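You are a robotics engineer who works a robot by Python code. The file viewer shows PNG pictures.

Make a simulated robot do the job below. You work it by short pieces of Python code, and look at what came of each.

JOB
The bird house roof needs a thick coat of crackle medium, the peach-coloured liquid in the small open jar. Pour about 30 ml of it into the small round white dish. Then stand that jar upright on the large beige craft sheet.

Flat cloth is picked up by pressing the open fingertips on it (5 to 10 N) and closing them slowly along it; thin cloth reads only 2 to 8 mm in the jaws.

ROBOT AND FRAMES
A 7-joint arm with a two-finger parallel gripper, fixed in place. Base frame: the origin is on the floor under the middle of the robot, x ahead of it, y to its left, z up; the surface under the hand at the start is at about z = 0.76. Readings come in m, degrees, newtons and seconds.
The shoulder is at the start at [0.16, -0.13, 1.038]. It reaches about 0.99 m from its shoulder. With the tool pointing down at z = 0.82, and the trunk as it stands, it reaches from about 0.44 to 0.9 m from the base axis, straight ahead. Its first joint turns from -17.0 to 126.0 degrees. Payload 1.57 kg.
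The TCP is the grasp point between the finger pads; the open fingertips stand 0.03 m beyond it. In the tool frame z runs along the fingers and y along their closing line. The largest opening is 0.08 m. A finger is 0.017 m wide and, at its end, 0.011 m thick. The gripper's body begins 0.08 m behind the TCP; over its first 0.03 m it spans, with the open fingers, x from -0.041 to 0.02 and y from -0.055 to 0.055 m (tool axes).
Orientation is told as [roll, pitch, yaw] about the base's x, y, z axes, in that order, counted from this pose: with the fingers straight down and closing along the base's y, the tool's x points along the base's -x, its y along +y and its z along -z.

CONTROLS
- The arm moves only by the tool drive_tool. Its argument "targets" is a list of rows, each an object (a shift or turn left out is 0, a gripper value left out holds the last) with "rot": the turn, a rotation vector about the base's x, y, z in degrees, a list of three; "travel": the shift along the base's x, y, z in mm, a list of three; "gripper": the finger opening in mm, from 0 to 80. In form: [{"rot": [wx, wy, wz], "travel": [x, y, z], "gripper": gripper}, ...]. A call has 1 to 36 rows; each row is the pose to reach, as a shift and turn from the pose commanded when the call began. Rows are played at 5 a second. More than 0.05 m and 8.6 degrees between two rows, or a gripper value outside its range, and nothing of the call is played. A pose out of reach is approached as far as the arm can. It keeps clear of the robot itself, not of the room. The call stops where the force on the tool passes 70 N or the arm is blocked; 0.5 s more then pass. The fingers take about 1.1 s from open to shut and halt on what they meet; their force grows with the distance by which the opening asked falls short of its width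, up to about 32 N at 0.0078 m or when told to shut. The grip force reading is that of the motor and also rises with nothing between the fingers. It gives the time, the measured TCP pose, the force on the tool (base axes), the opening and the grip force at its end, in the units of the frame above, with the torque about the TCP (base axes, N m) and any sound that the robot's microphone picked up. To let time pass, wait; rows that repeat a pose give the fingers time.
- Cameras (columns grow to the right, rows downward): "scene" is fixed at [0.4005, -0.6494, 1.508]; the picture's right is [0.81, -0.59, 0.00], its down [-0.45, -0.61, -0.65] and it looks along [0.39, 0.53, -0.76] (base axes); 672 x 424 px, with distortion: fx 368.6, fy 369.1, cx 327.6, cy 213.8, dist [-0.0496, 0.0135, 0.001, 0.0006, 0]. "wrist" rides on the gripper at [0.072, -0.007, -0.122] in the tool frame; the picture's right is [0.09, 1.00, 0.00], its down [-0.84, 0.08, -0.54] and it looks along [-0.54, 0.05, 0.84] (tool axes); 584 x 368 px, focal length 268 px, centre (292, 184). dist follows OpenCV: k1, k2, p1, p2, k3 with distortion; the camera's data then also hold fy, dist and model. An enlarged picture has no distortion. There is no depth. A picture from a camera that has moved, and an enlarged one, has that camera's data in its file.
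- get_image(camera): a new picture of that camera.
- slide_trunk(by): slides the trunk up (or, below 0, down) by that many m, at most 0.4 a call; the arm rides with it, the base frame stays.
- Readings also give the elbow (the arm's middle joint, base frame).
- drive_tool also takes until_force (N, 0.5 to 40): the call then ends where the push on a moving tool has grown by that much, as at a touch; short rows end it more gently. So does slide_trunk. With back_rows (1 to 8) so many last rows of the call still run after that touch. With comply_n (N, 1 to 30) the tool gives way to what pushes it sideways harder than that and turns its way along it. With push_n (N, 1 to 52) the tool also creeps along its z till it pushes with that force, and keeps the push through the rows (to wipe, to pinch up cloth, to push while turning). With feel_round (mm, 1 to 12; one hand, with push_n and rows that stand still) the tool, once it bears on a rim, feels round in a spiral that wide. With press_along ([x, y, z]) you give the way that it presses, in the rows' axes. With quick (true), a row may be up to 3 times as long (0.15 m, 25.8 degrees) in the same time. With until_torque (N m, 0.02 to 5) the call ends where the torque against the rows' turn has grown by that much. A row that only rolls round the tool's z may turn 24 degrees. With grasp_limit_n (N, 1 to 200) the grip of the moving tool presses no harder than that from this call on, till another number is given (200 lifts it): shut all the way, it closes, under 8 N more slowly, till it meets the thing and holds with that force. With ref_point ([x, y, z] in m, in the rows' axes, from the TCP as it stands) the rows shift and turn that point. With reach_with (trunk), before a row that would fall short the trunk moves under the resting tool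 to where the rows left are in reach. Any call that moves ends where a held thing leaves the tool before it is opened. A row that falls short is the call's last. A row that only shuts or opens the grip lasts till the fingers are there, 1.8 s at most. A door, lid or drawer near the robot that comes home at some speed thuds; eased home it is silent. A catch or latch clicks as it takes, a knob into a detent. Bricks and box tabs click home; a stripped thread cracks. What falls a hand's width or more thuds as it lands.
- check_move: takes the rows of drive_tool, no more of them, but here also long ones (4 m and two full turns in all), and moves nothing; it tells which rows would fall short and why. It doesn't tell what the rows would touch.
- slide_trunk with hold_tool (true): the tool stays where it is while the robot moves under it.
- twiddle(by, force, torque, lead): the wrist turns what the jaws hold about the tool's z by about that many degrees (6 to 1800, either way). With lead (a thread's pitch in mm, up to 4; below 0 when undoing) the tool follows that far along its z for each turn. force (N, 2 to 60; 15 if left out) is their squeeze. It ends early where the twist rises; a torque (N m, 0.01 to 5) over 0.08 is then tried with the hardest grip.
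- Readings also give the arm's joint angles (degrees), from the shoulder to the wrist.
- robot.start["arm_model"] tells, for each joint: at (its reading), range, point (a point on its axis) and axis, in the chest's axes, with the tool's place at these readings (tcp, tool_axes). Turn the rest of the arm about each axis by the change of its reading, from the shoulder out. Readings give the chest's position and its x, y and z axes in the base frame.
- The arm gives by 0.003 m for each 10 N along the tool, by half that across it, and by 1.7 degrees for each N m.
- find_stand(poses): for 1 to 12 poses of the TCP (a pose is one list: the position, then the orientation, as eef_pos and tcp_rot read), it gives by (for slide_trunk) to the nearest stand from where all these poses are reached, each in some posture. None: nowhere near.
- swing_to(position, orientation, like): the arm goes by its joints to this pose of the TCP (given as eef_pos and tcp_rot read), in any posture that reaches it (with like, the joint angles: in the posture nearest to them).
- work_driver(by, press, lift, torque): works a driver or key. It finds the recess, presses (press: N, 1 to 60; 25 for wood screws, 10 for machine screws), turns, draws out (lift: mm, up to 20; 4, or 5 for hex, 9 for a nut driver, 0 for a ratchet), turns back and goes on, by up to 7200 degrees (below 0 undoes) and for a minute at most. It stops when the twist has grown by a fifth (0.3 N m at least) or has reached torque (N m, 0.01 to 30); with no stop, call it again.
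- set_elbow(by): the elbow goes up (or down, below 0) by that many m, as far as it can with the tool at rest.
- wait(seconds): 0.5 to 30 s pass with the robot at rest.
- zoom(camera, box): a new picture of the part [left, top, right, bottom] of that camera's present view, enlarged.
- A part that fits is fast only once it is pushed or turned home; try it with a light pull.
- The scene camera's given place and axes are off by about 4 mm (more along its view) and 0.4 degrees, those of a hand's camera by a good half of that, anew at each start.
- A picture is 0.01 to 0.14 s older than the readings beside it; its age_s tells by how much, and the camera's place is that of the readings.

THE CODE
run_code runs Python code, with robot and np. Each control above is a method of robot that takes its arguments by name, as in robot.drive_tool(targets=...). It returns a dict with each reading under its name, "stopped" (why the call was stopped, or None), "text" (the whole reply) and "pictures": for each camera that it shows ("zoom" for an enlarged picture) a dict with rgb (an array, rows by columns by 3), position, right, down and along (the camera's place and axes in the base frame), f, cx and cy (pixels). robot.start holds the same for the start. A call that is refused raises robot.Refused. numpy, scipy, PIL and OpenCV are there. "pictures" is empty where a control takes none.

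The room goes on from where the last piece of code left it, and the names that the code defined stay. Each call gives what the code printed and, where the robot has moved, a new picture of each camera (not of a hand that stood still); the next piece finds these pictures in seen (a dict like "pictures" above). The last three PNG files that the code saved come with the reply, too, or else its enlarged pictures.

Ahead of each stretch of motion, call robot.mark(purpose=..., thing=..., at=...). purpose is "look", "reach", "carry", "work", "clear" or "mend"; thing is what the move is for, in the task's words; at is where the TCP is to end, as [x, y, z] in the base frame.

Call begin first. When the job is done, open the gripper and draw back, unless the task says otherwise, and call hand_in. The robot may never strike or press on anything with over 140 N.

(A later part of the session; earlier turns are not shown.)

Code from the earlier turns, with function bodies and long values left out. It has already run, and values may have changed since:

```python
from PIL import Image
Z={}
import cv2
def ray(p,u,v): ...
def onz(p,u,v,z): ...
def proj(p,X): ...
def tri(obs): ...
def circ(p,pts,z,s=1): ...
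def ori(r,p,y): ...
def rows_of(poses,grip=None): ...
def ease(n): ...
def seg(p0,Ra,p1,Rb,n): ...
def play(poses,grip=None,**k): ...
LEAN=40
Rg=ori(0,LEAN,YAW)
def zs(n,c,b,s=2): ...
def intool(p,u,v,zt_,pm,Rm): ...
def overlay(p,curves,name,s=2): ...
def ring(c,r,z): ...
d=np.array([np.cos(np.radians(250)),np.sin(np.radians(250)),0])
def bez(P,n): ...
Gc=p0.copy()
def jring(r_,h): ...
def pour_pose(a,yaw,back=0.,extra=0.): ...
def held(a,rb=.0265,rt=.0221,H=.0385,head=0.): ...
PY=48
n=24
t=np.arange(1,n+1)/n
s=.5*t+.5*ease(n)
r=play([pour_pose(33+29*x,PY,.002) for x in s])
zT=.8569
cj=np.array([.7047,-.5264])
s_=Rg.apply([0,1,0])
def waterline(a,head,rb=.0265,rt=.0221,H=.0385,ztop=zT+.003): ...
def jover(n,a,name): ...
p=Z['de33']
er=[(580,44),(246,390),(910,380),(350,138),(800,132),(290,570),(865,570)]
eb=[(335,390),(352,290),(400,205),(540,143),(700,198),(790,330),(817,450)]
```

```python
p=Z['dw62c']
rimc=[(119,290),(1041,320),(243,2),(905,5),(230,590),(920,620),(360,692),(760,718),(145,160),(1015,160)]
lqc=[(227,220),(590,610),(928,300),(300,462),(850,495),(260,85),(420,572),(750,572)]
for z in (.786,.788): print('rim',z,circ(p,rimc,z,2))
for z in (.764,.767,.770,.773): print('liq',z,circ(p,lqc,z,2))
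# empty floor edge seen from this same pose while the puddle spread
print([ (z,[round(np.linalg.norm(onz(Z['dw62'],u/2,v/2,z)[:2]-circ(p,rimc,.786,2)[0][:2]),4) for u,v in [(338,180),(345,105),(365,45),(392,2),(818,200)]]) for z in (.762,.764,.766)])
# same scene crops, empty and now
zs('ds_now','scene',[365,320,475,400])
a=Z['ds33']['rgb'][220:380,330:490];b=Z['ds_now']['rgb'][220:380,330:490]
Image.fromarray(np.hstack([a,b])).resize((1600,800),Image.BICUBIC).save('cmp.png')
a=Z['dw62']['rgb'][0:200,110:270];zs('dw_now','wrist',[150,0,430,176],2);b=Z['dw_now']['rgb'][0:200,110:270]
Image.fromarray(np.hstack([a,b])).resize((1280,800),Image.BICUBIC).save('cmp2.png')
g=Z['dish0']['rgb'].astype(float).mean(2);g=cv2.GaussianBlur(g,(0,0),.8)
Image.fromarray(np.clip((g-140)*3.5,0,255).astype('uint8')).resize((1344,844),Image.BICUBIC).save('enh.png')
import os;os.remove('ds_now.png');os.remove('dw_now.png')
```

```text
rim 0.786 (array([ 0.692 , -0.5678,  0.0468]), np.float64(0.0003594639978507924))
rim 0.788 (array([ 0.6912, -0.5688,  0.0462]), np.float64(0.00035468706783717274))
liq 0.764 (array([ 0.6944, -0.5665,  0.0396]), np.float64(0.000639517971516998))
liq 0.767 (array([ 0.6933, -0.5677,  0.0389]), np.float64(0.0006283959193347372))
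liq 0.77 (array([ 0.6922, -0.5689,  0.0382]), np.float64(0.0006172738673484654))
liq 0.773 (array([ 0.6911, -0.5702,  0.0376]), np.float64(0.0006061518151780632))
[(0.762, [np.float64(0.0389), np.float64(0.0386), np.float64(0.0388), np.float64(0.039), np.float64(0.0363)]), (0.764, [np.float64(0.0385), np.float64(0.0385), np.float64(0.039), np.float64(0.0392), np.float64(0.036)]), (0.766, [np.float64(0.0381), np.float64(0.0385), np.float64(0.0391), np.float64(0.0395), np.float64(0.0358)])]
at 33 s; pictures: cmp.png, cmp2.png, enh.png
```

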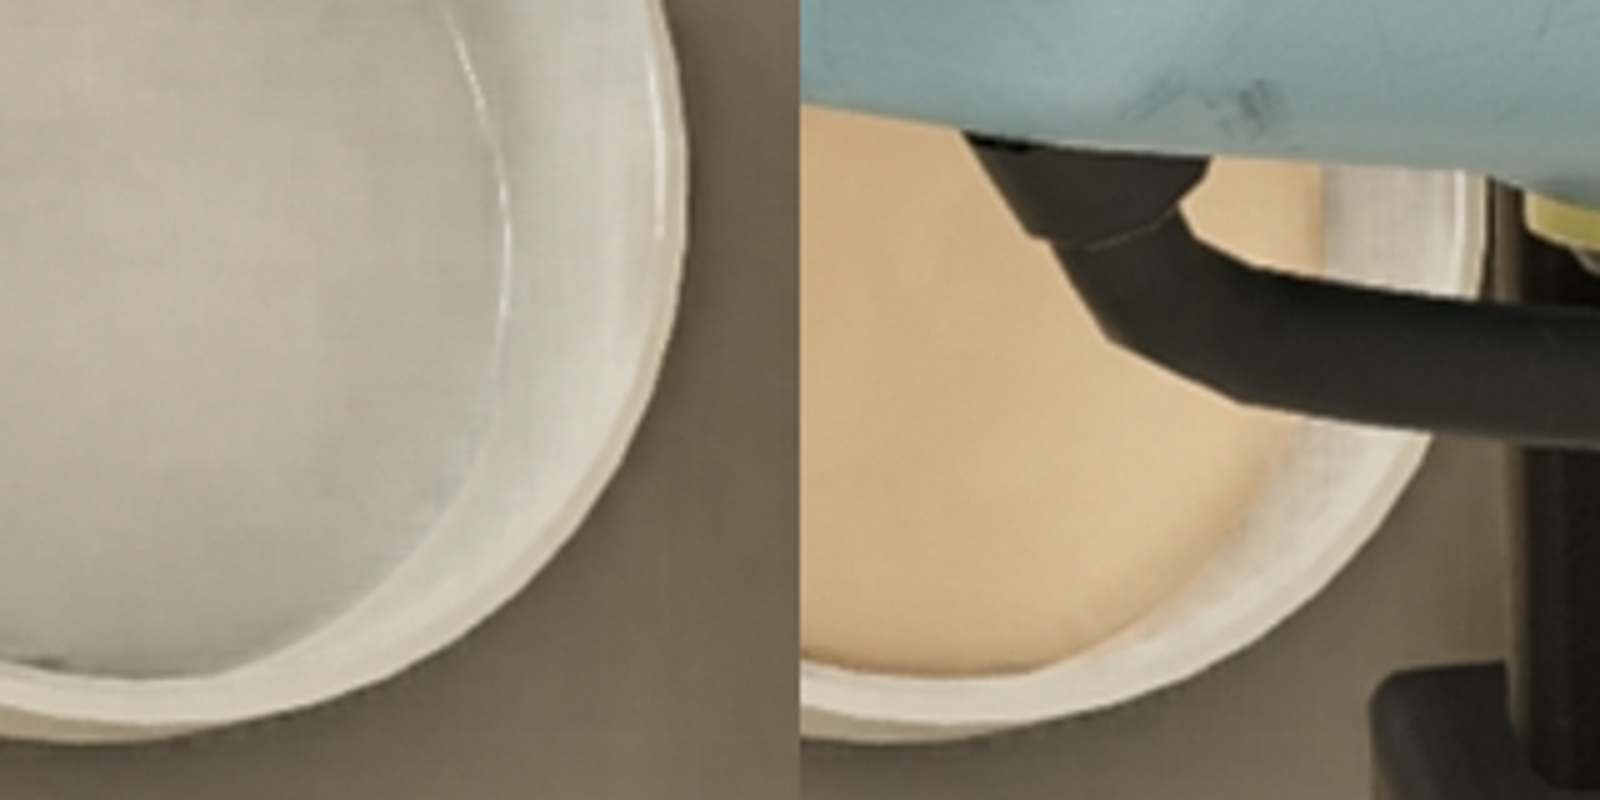

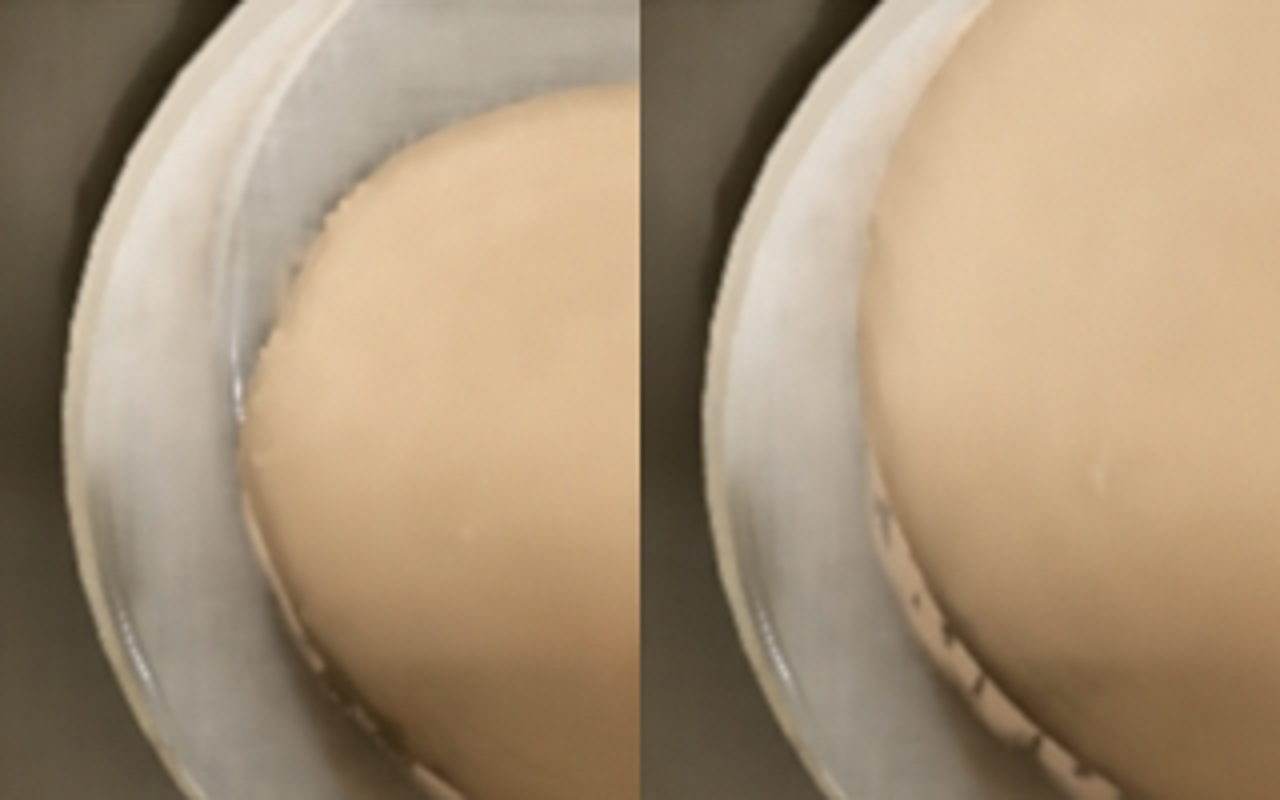

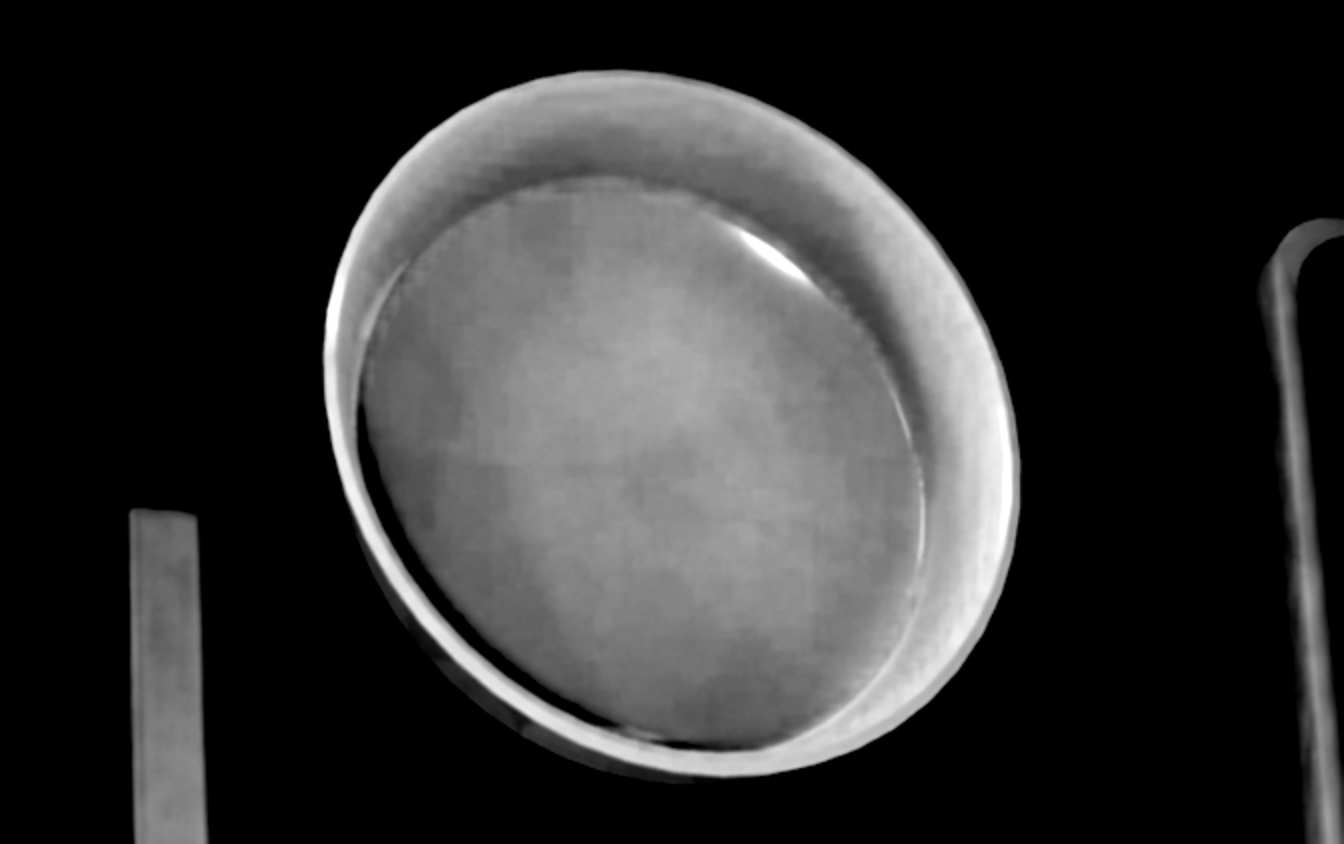

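```python
print([(a,round(held(a,head=.002),1)) for a in (61.8,72,74,76,78,80)])
n=12
r=play([pour_pose(62+14*x,PY,.002*(1-x)) for x in ease(n)]);r76=r
zs('dw76a','wrist',[150,0,430,176],2)
r=robot.wait(seconds=3);print(r['text'])
zs('jw76','wrist',[194,100,378,216],2);zs('dw76','wrist',[180,0,400,139],2)
jover('jw76',39.9-r['tcp_rot'][1],'o1');os.remove('jw76.png')
```

```text
[(61.8, np.float64(19.8)), (72, np.float64(12.3)), (74, np.float64(11.1)), (76, np.float64(9.9)), (78, np.float64(8.8)), (80, np.float64(7.7))]
time: 35.5
eef_pos: [0.6935, -0.5564, 0.8419]
tcp_rot: [-0.2, -36.0, 48.2]
contact_force: [0.3, -0.3, -0.5]
wrist_torque: [-0.02, 0.01, 0.01]
opening: 0.0543
grasp_force: 18.1
joint angles: [66.9, 66.3, 36.5, 63.7, 3.1, 59.8, -98.7]
elbow: [0.3286, -0.4735, 1.1727]
joints allow a turn about the tool's z of: [300.0, -100.0]
trunk travel left (down, up): [-0.613, 0.177]
chest position: [0.1597, -0.001, 1.0378]
chest axes: [[1.0, 0.0, -0.0005], [0.0, 1.0, 0.0006], [0.0005, -0.0006, 1.0]]
time: 39.5
eef_pos: [0.6936, -0.5563, 0.8419]
tcp_rot: [-0.2, -36.0, 48.3]
contact_force: [1.3, 0.3, -0.6]
mean force: [-0.03, 0.05, -0.43]
wrist_torque: [0.02, -0.01, -0.02]
opening: 0.0543
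grasp_force: 17.6
joint angles: [66.9, 66.3, 36.5, 63.7, 3.1, 59.7, -98.7]
elbow: [0.3286, -0.4735, 1.1727]
trunk travel left (down, up): [-0.613, 0.177]
chest position: [0.1597, -0.001, 1.0378]
chest axes: [[1.0, 0.0, -0.0005], [0.0, 1.0, 0.0006], [0.0005, -0.0006, 1.0]]
at 41 s; pictures: scene, wrist, dw76a.png, dw76.png, o1.png
```

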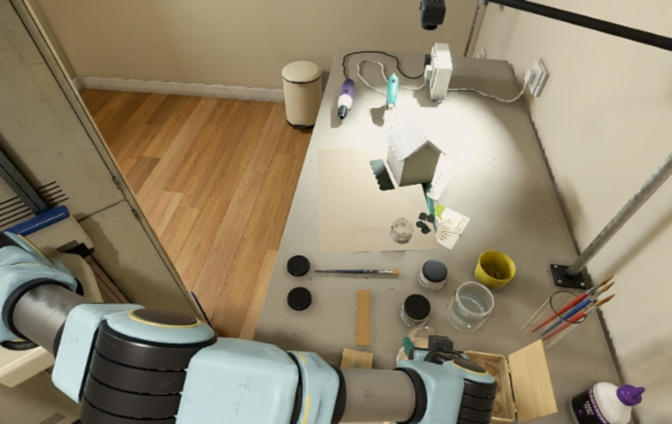

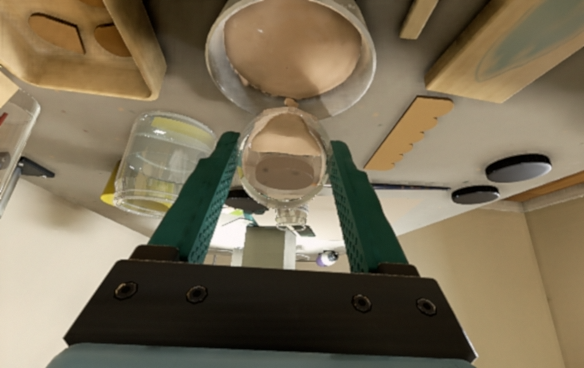

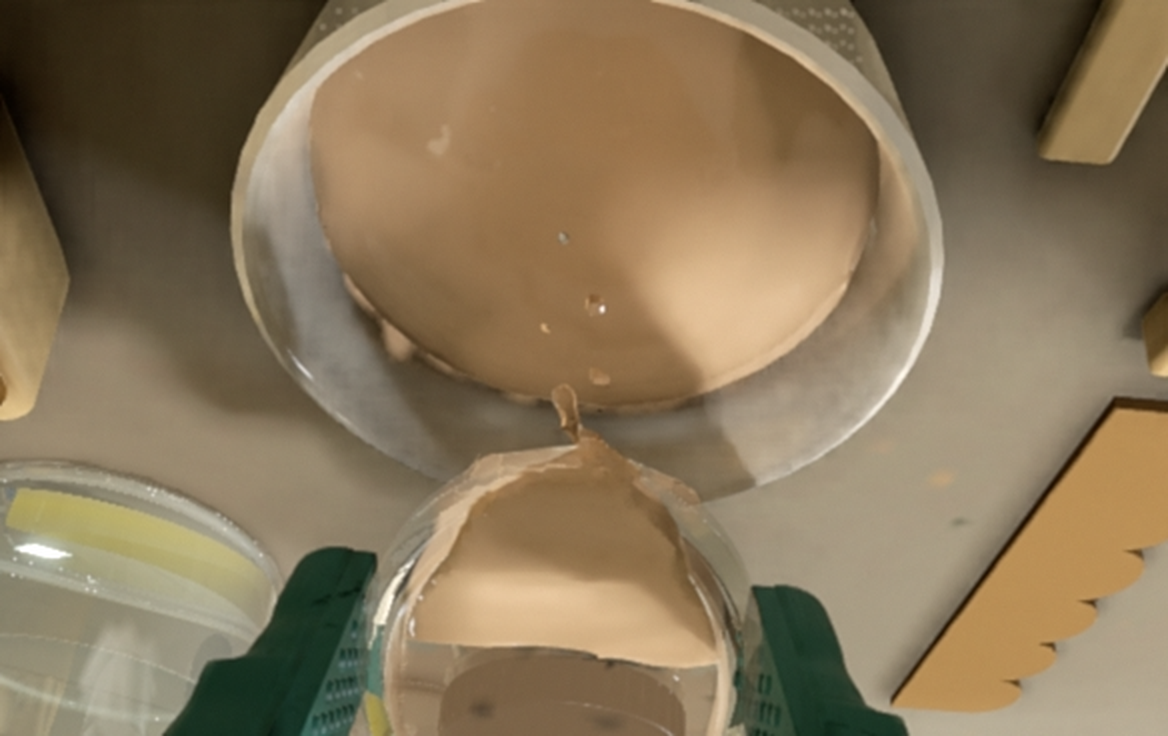

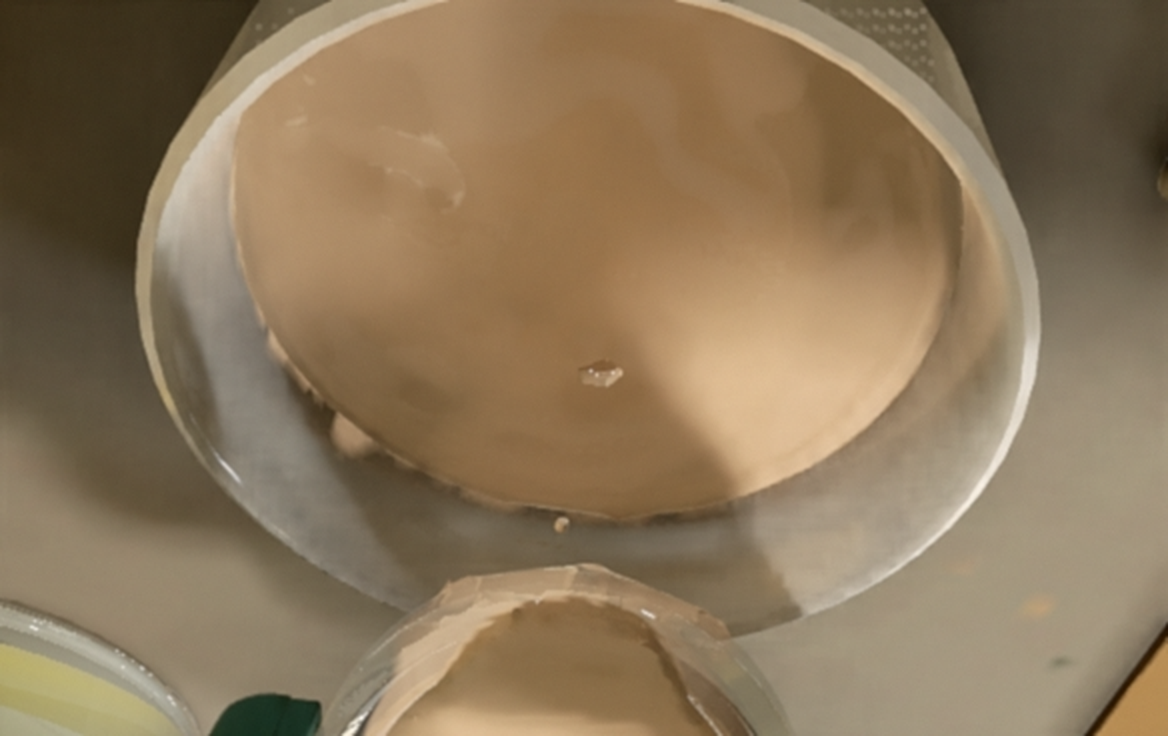

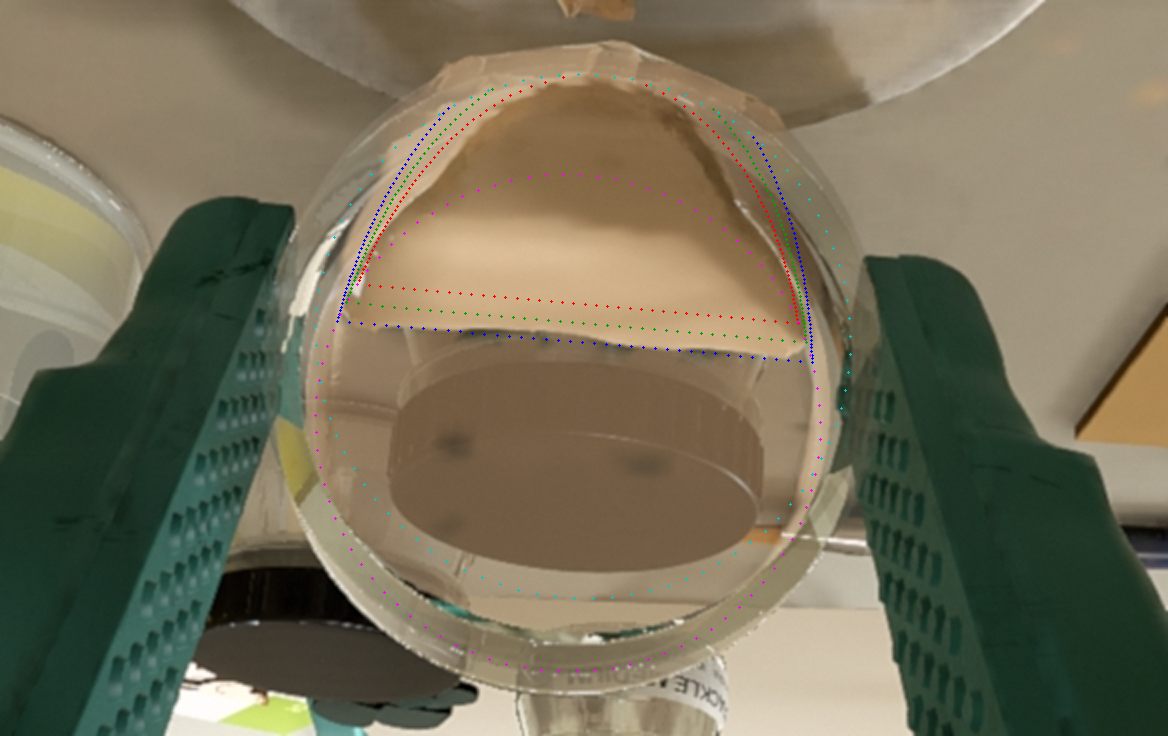

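```python
zs('jw76b','wrist',[194,100,378,216],2);zs('dw76b','wrist',[180,0,400,139],2)
jover('jw76b',75.9,'o1');os.remove('jw76b.png')
p=Z['dw76b']
rimc=[(135,270),(1041,320),(330,2),(810,2),(240,510),(940,535),(400,608),(800,618),(175,140),(995,170)]
lqc=[(230,170),(620,519),(963,220),(320,398),(880,417),(255,295),(450,482),(760,491),(940,325)]
for z in (.786,.788): print('rim',z,circ(p,rimc,z,2))
for z in (.764,.767,.770,.773): print('liq',z,circ(p,lqc,z,2))
c=circ(p,rimc,.786,2)[0]
overlay(p,[ring(c,.0375+(.0443-.0375)*(z-.7645)/.0215,z) for z in (.7645,.7675,.7705,.786)],'o2')
```

```text
rim 0.786 (array([ 0.6917, -0.5671,  0.0468]), np.float64(0.00041010876135181423))
rim 0.788 (array([ 0.6903, -0.5687,  0.046 ]), np.float64(0.00040288217496458473))
liq 0.764 (array([ 0.6945, -0.5636,  0.0415]), np.float64(0.00042583088413332415))
liq 0.767 (array([ 0.6927, -0.5657,  0.0406]), np.float64(0.00041640289469641045))
liq 0.77 (array([ 0.6909, -0.5678,  0.0396]), np.float64(0.0004069749053582164))
liq 0.773 (array([ 0.6891, -0.5698,  0.0387]), np.float64(0.0003975469159711448))
at 42 s; pictures: dw76b.png, o1.png, o2.png
```

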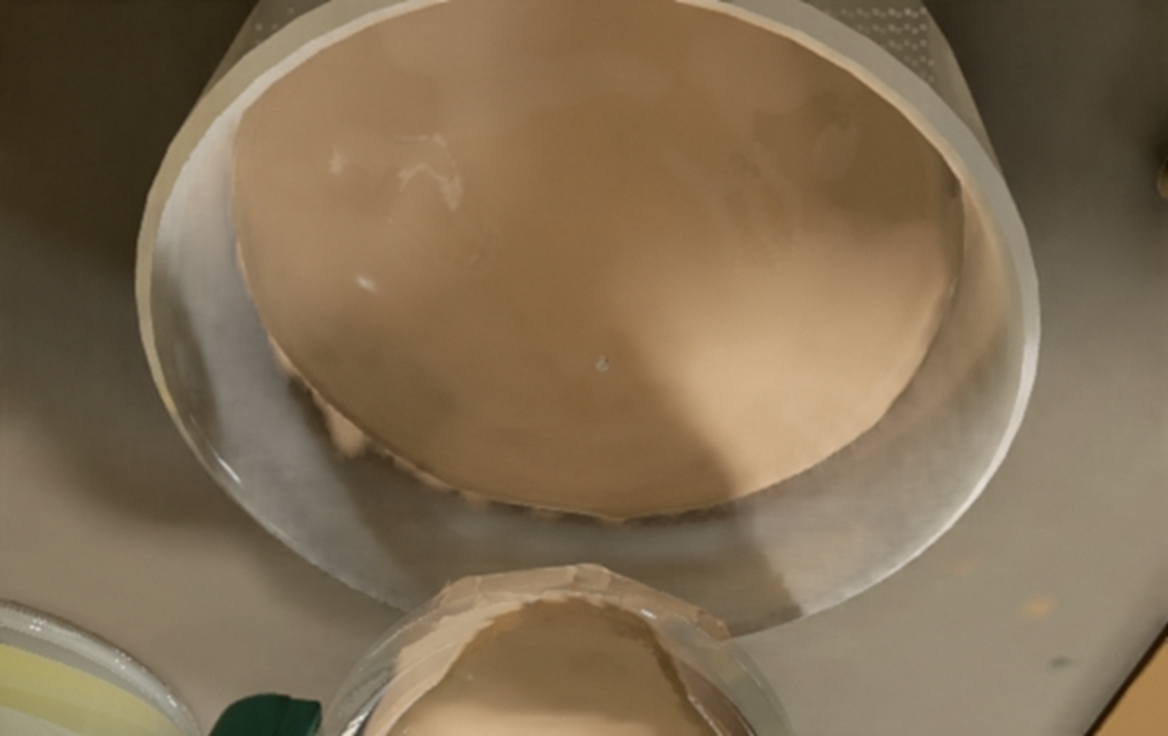

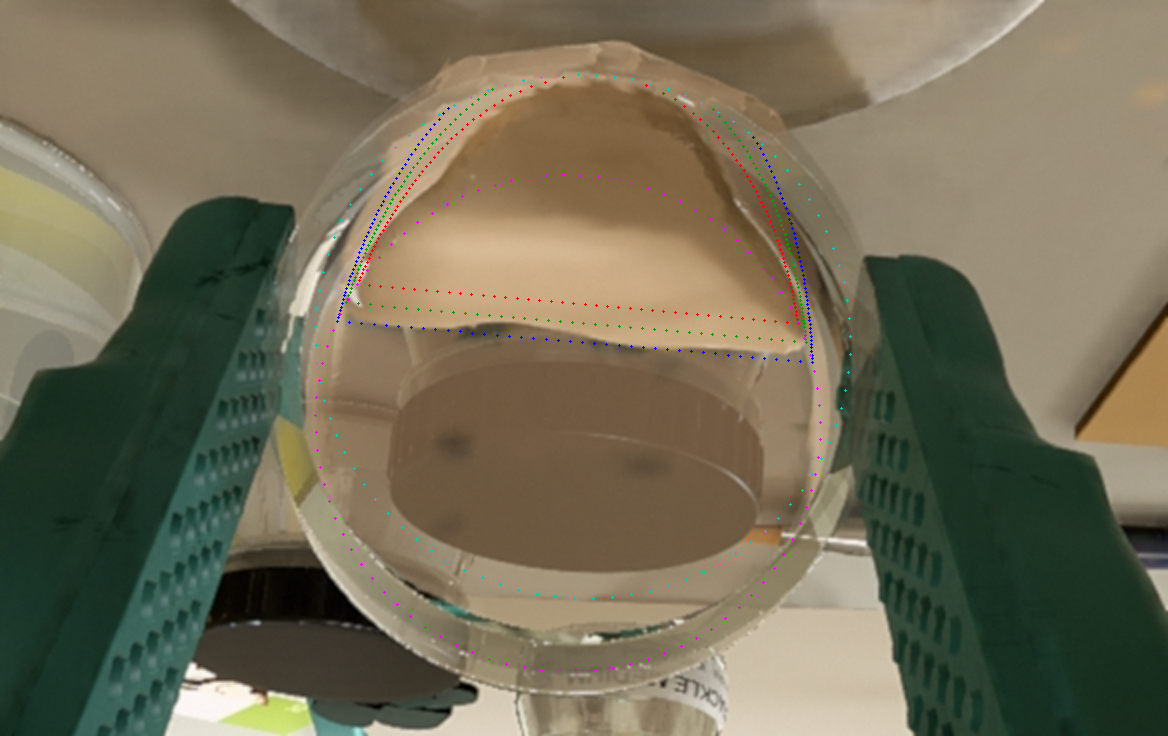

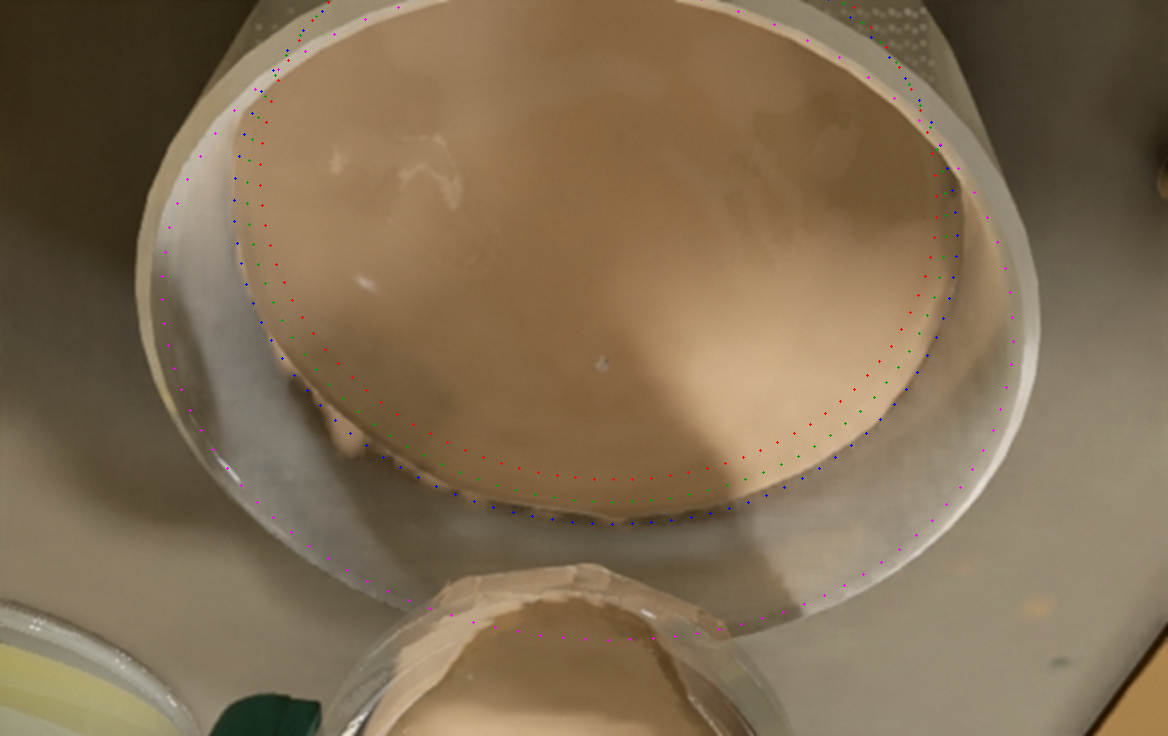

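```python
p=Z['dish0']
ro=[(620,70),(324,355),(1020,470),(720,778),(450,120),(850,160),(990,330),(930,690),(395,580),(545,720)]
cr=[(600,178),(357,410),(926,520),(782,252),(400,268),(480,205),(890,385),(880,675),(790,742)]
for z in (.785,.786): print('rim',z,circ(p,ro,z,2))
for z in (.762,.764,.766): print('crease',z,circ(p,cr,z,2))
c=circ(p,ro,.786,2)[0]
overlay(p,[ring(c,c[2],.786),ring(c,.0383,.764),ring(c,.0445,.786)],'o2')
zs('ds76','scene',[385,325,465,375],2)
g=Z['de33']['rgb'].astype(float).mean(2);g=cv2.GaussianBlur(g,(0,0),.8)
Image.fromarray(np.clip((g-150)*3.5,0,255).astype('uint8')).resize((1168,736),Image.BICUBIC).save('enh.png')
```

```text
rim 0.785 (array([ 0.6872, -0.5633,  0.0463]), np.float64(0.0006272585237281914))
rim 0.786 (array([ 0.6868, -0.5634,  0.0463]), np.float64(0.0006263909462437683))
crease 0.762 (array([ 0.6871, -0.5631,  0.0393]), np.float64(0.0007070167464375762))
crease 0.764 (array([ 0.6863, -0.5634,  0.0392]), np.float64(0.0007051212594353928))
crease 0.766 (array([ 0.6856, -0.5636,  0.0391]), np.float64(0.0007032257723547791))
at 42 s; pictures: o2.png, ds76.png, enh.png
```

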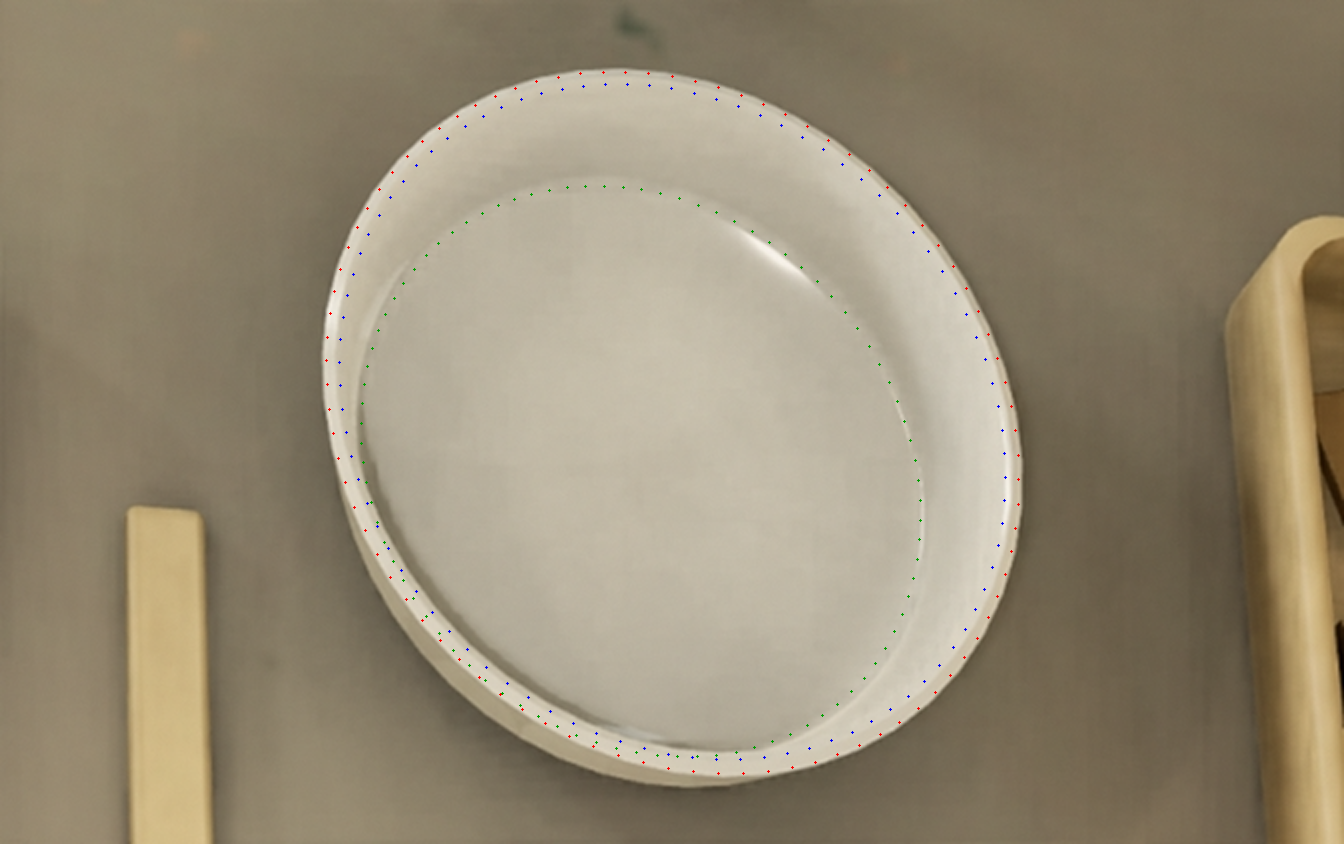

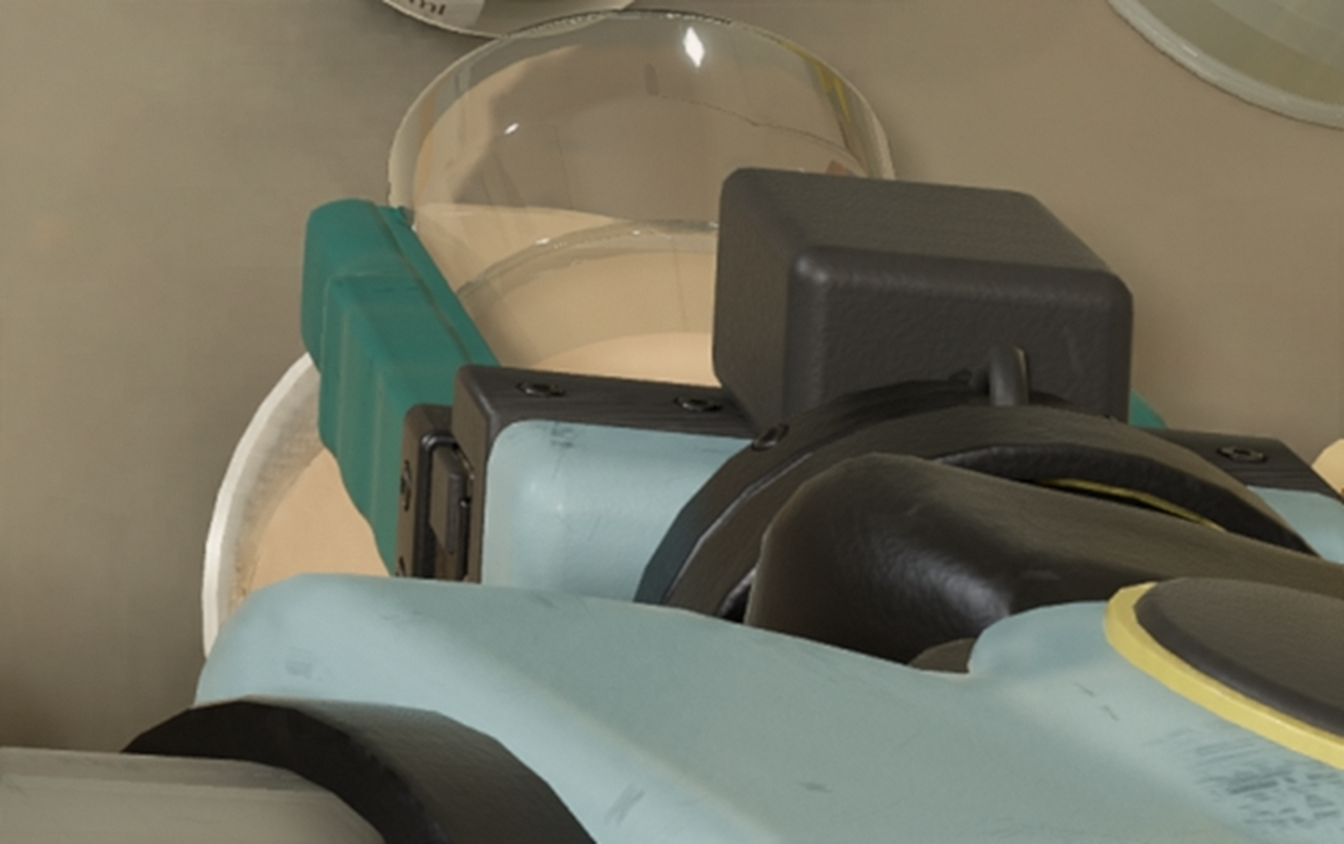

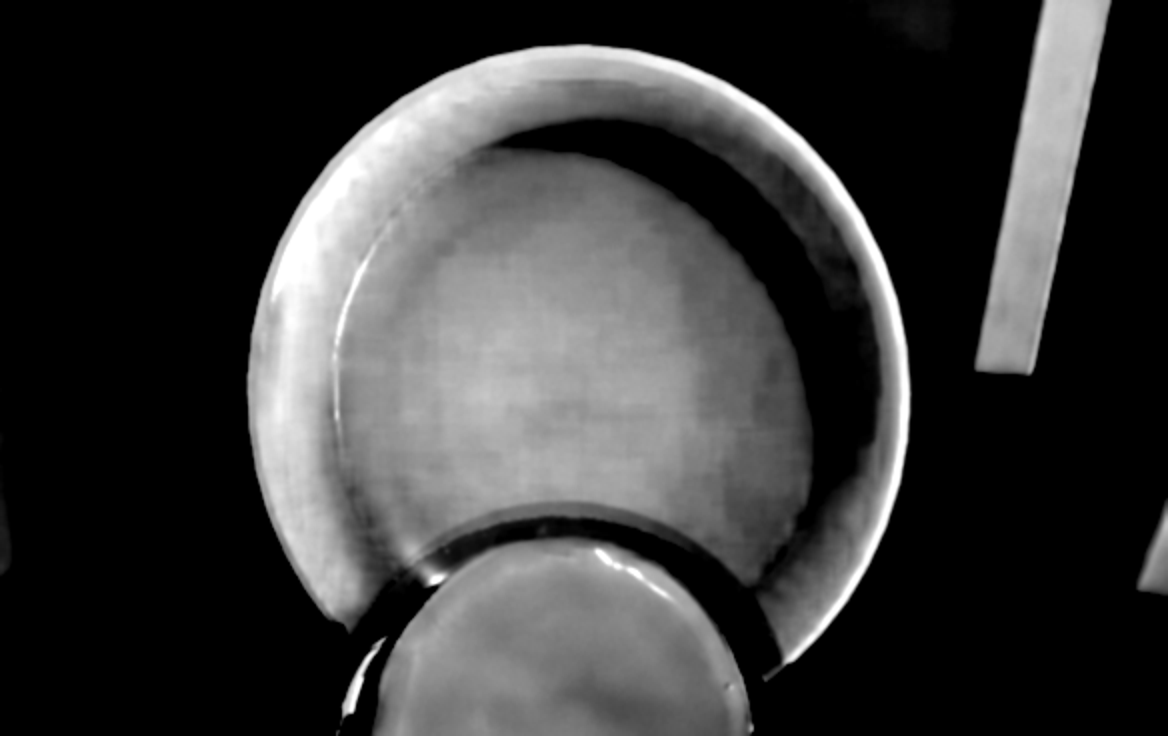

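```python
n=17
poses=[]
for x in ease(n):
    a=76*(1-x);k=np.clip((x-.3)/.7,0,1)
    poses.append(pour_pose(a,PY+(70-PY)*k**1.3,0.,.028*x**2))
Rp=ori(0,LEAN,80);dp=-np.array([np.cos(np.radians(80)),np.sin(np.radians(80)),0])
PL=np.array([.826,-.158,Gc[2]])-.0096*dp
print(robot.check_move(targets=rows_of(poses+[(PL+[0,0,.08],Rp),(PL,Rp),(PL-.1*Rp.apply([0,0,1])+[0,0,.04],Rp)]))['text'])
robot.mark(purpose='work',thing='end the pour: right the jar over the small round white dish',at=poses[-1][0].tolist())
r=play(poses);rU=r
zs('jwU','wrist',[194,100,378,216],2);zs('dsU','scene',[375,336,467,394],2);zs('jsU','scene',[385,315,460,365],2);
```

```text
every row is in reach
time: 45.2
eef_pos: [0.6965, -0.5328, 0.8619]
tcp_rot: [0.3, 40.2, 70.2]
contact_force: [0.5, -0.3, 0.1]
wrist_torque: [0.02, 0.02, 0.03]
opening: 0.0543
grasp_force: 17.8
joint angles: [22.2, 54.5, -3.8, 76.5, -46.4, 56.0, -65.1]
elbow: [0.4842, -0.263, 1.2368]
joints allow a turn about the tool's z of: [300.0, -110.0]
trunk travel left (down, up): [-0.613, 0.177]
chest position: [0.1599, -0.0006, 1.0378]
chest axes: [[1.0, 0.0, -0.0007], [0.0, 1.0, 0.0002], [0.0007, -0.0002, 1.0]]
at 47 s; pictures: scene, wrist, jwU.png, dsU.png, jsU.png
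```

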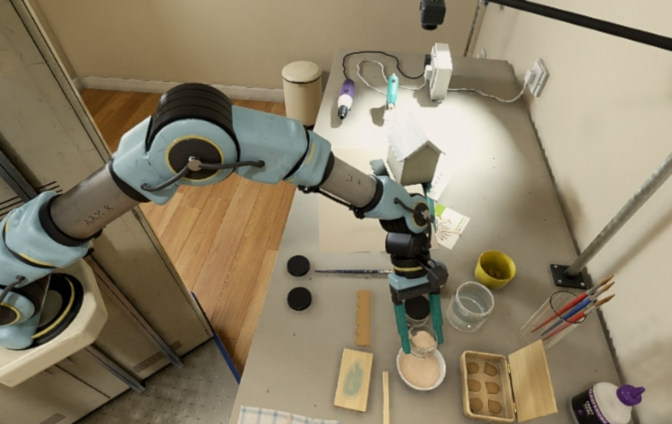

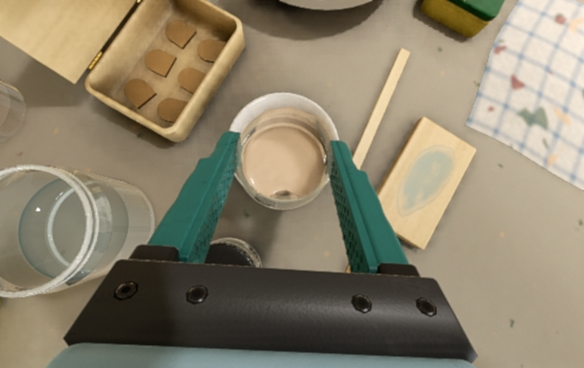

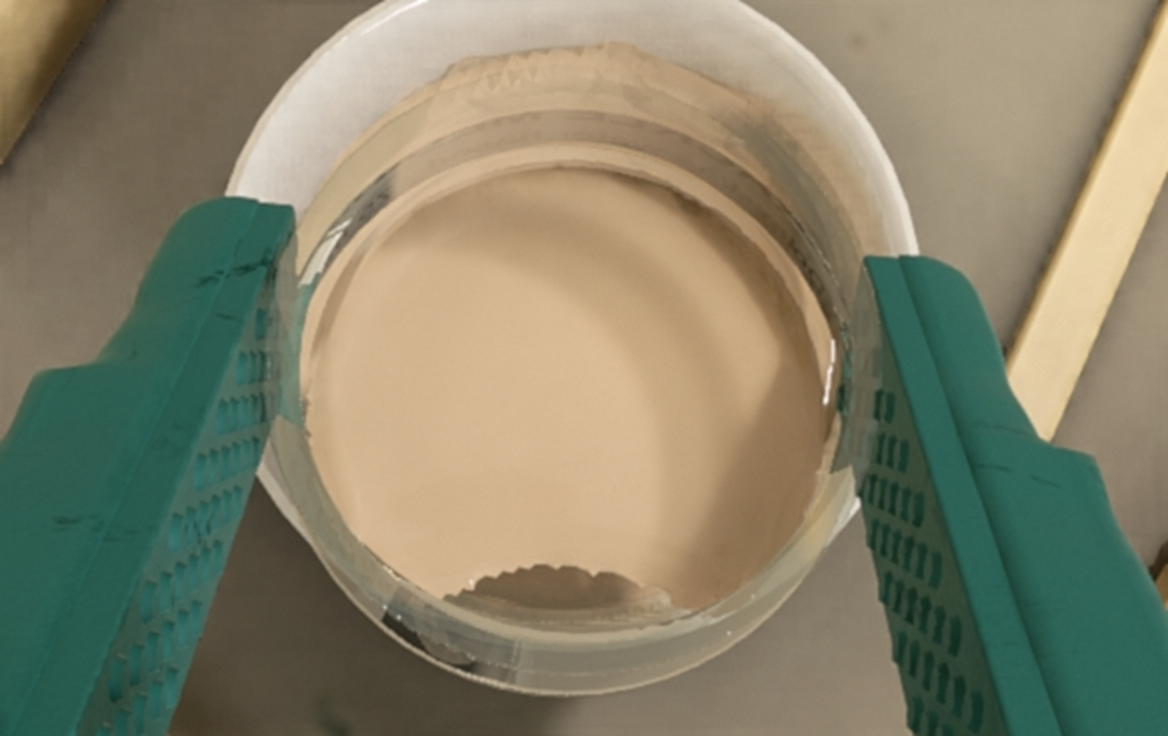

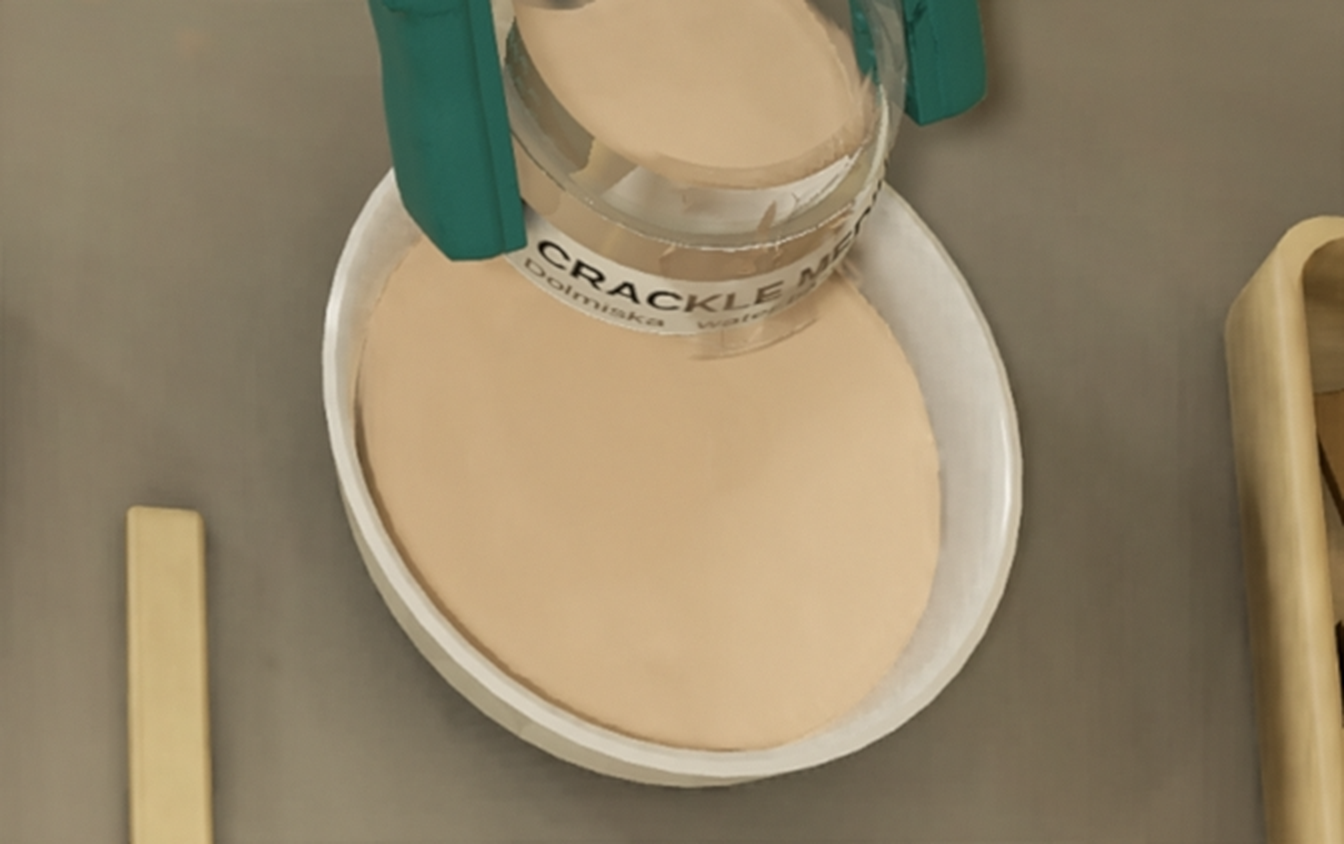

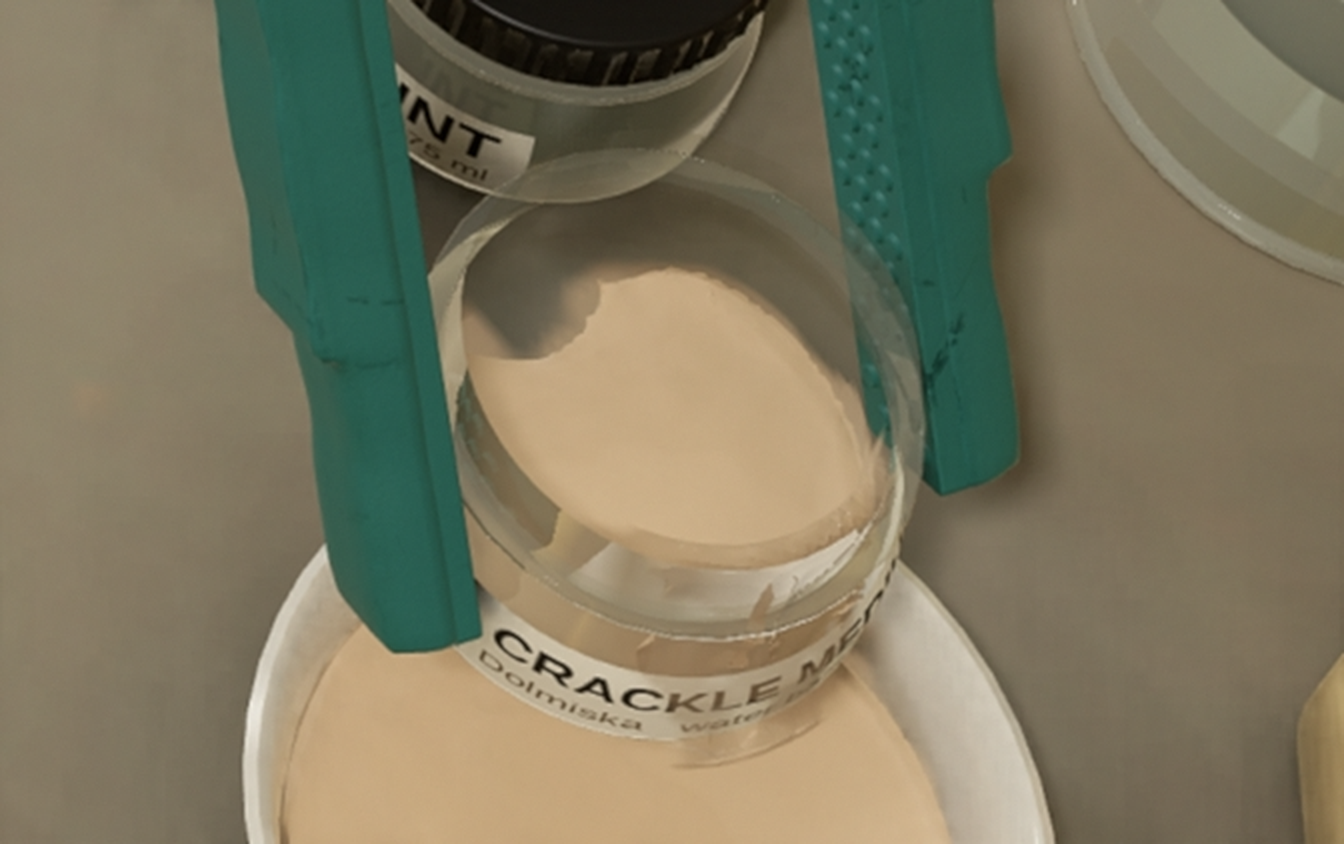

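```python
zs('jwU2','wrist',[194,100,378,216],2);zs('dsU2','scene',[375,336,467,394],2)
p=Z['dsU2'];c=circ(Z['dish0'],ro,.786,2)[0]
overlay(p,[ring(c,.039+(.0447-.039)*h/.023,.763+h) for h in (0,.003,.006,.009)],'o2');os.remove('dsU2.png')
zs('jsU2','scene',[395,318,452,360],2);
```

```text
at 47 s; pictures: jwU2.png, o2.png, jsU2.png
```

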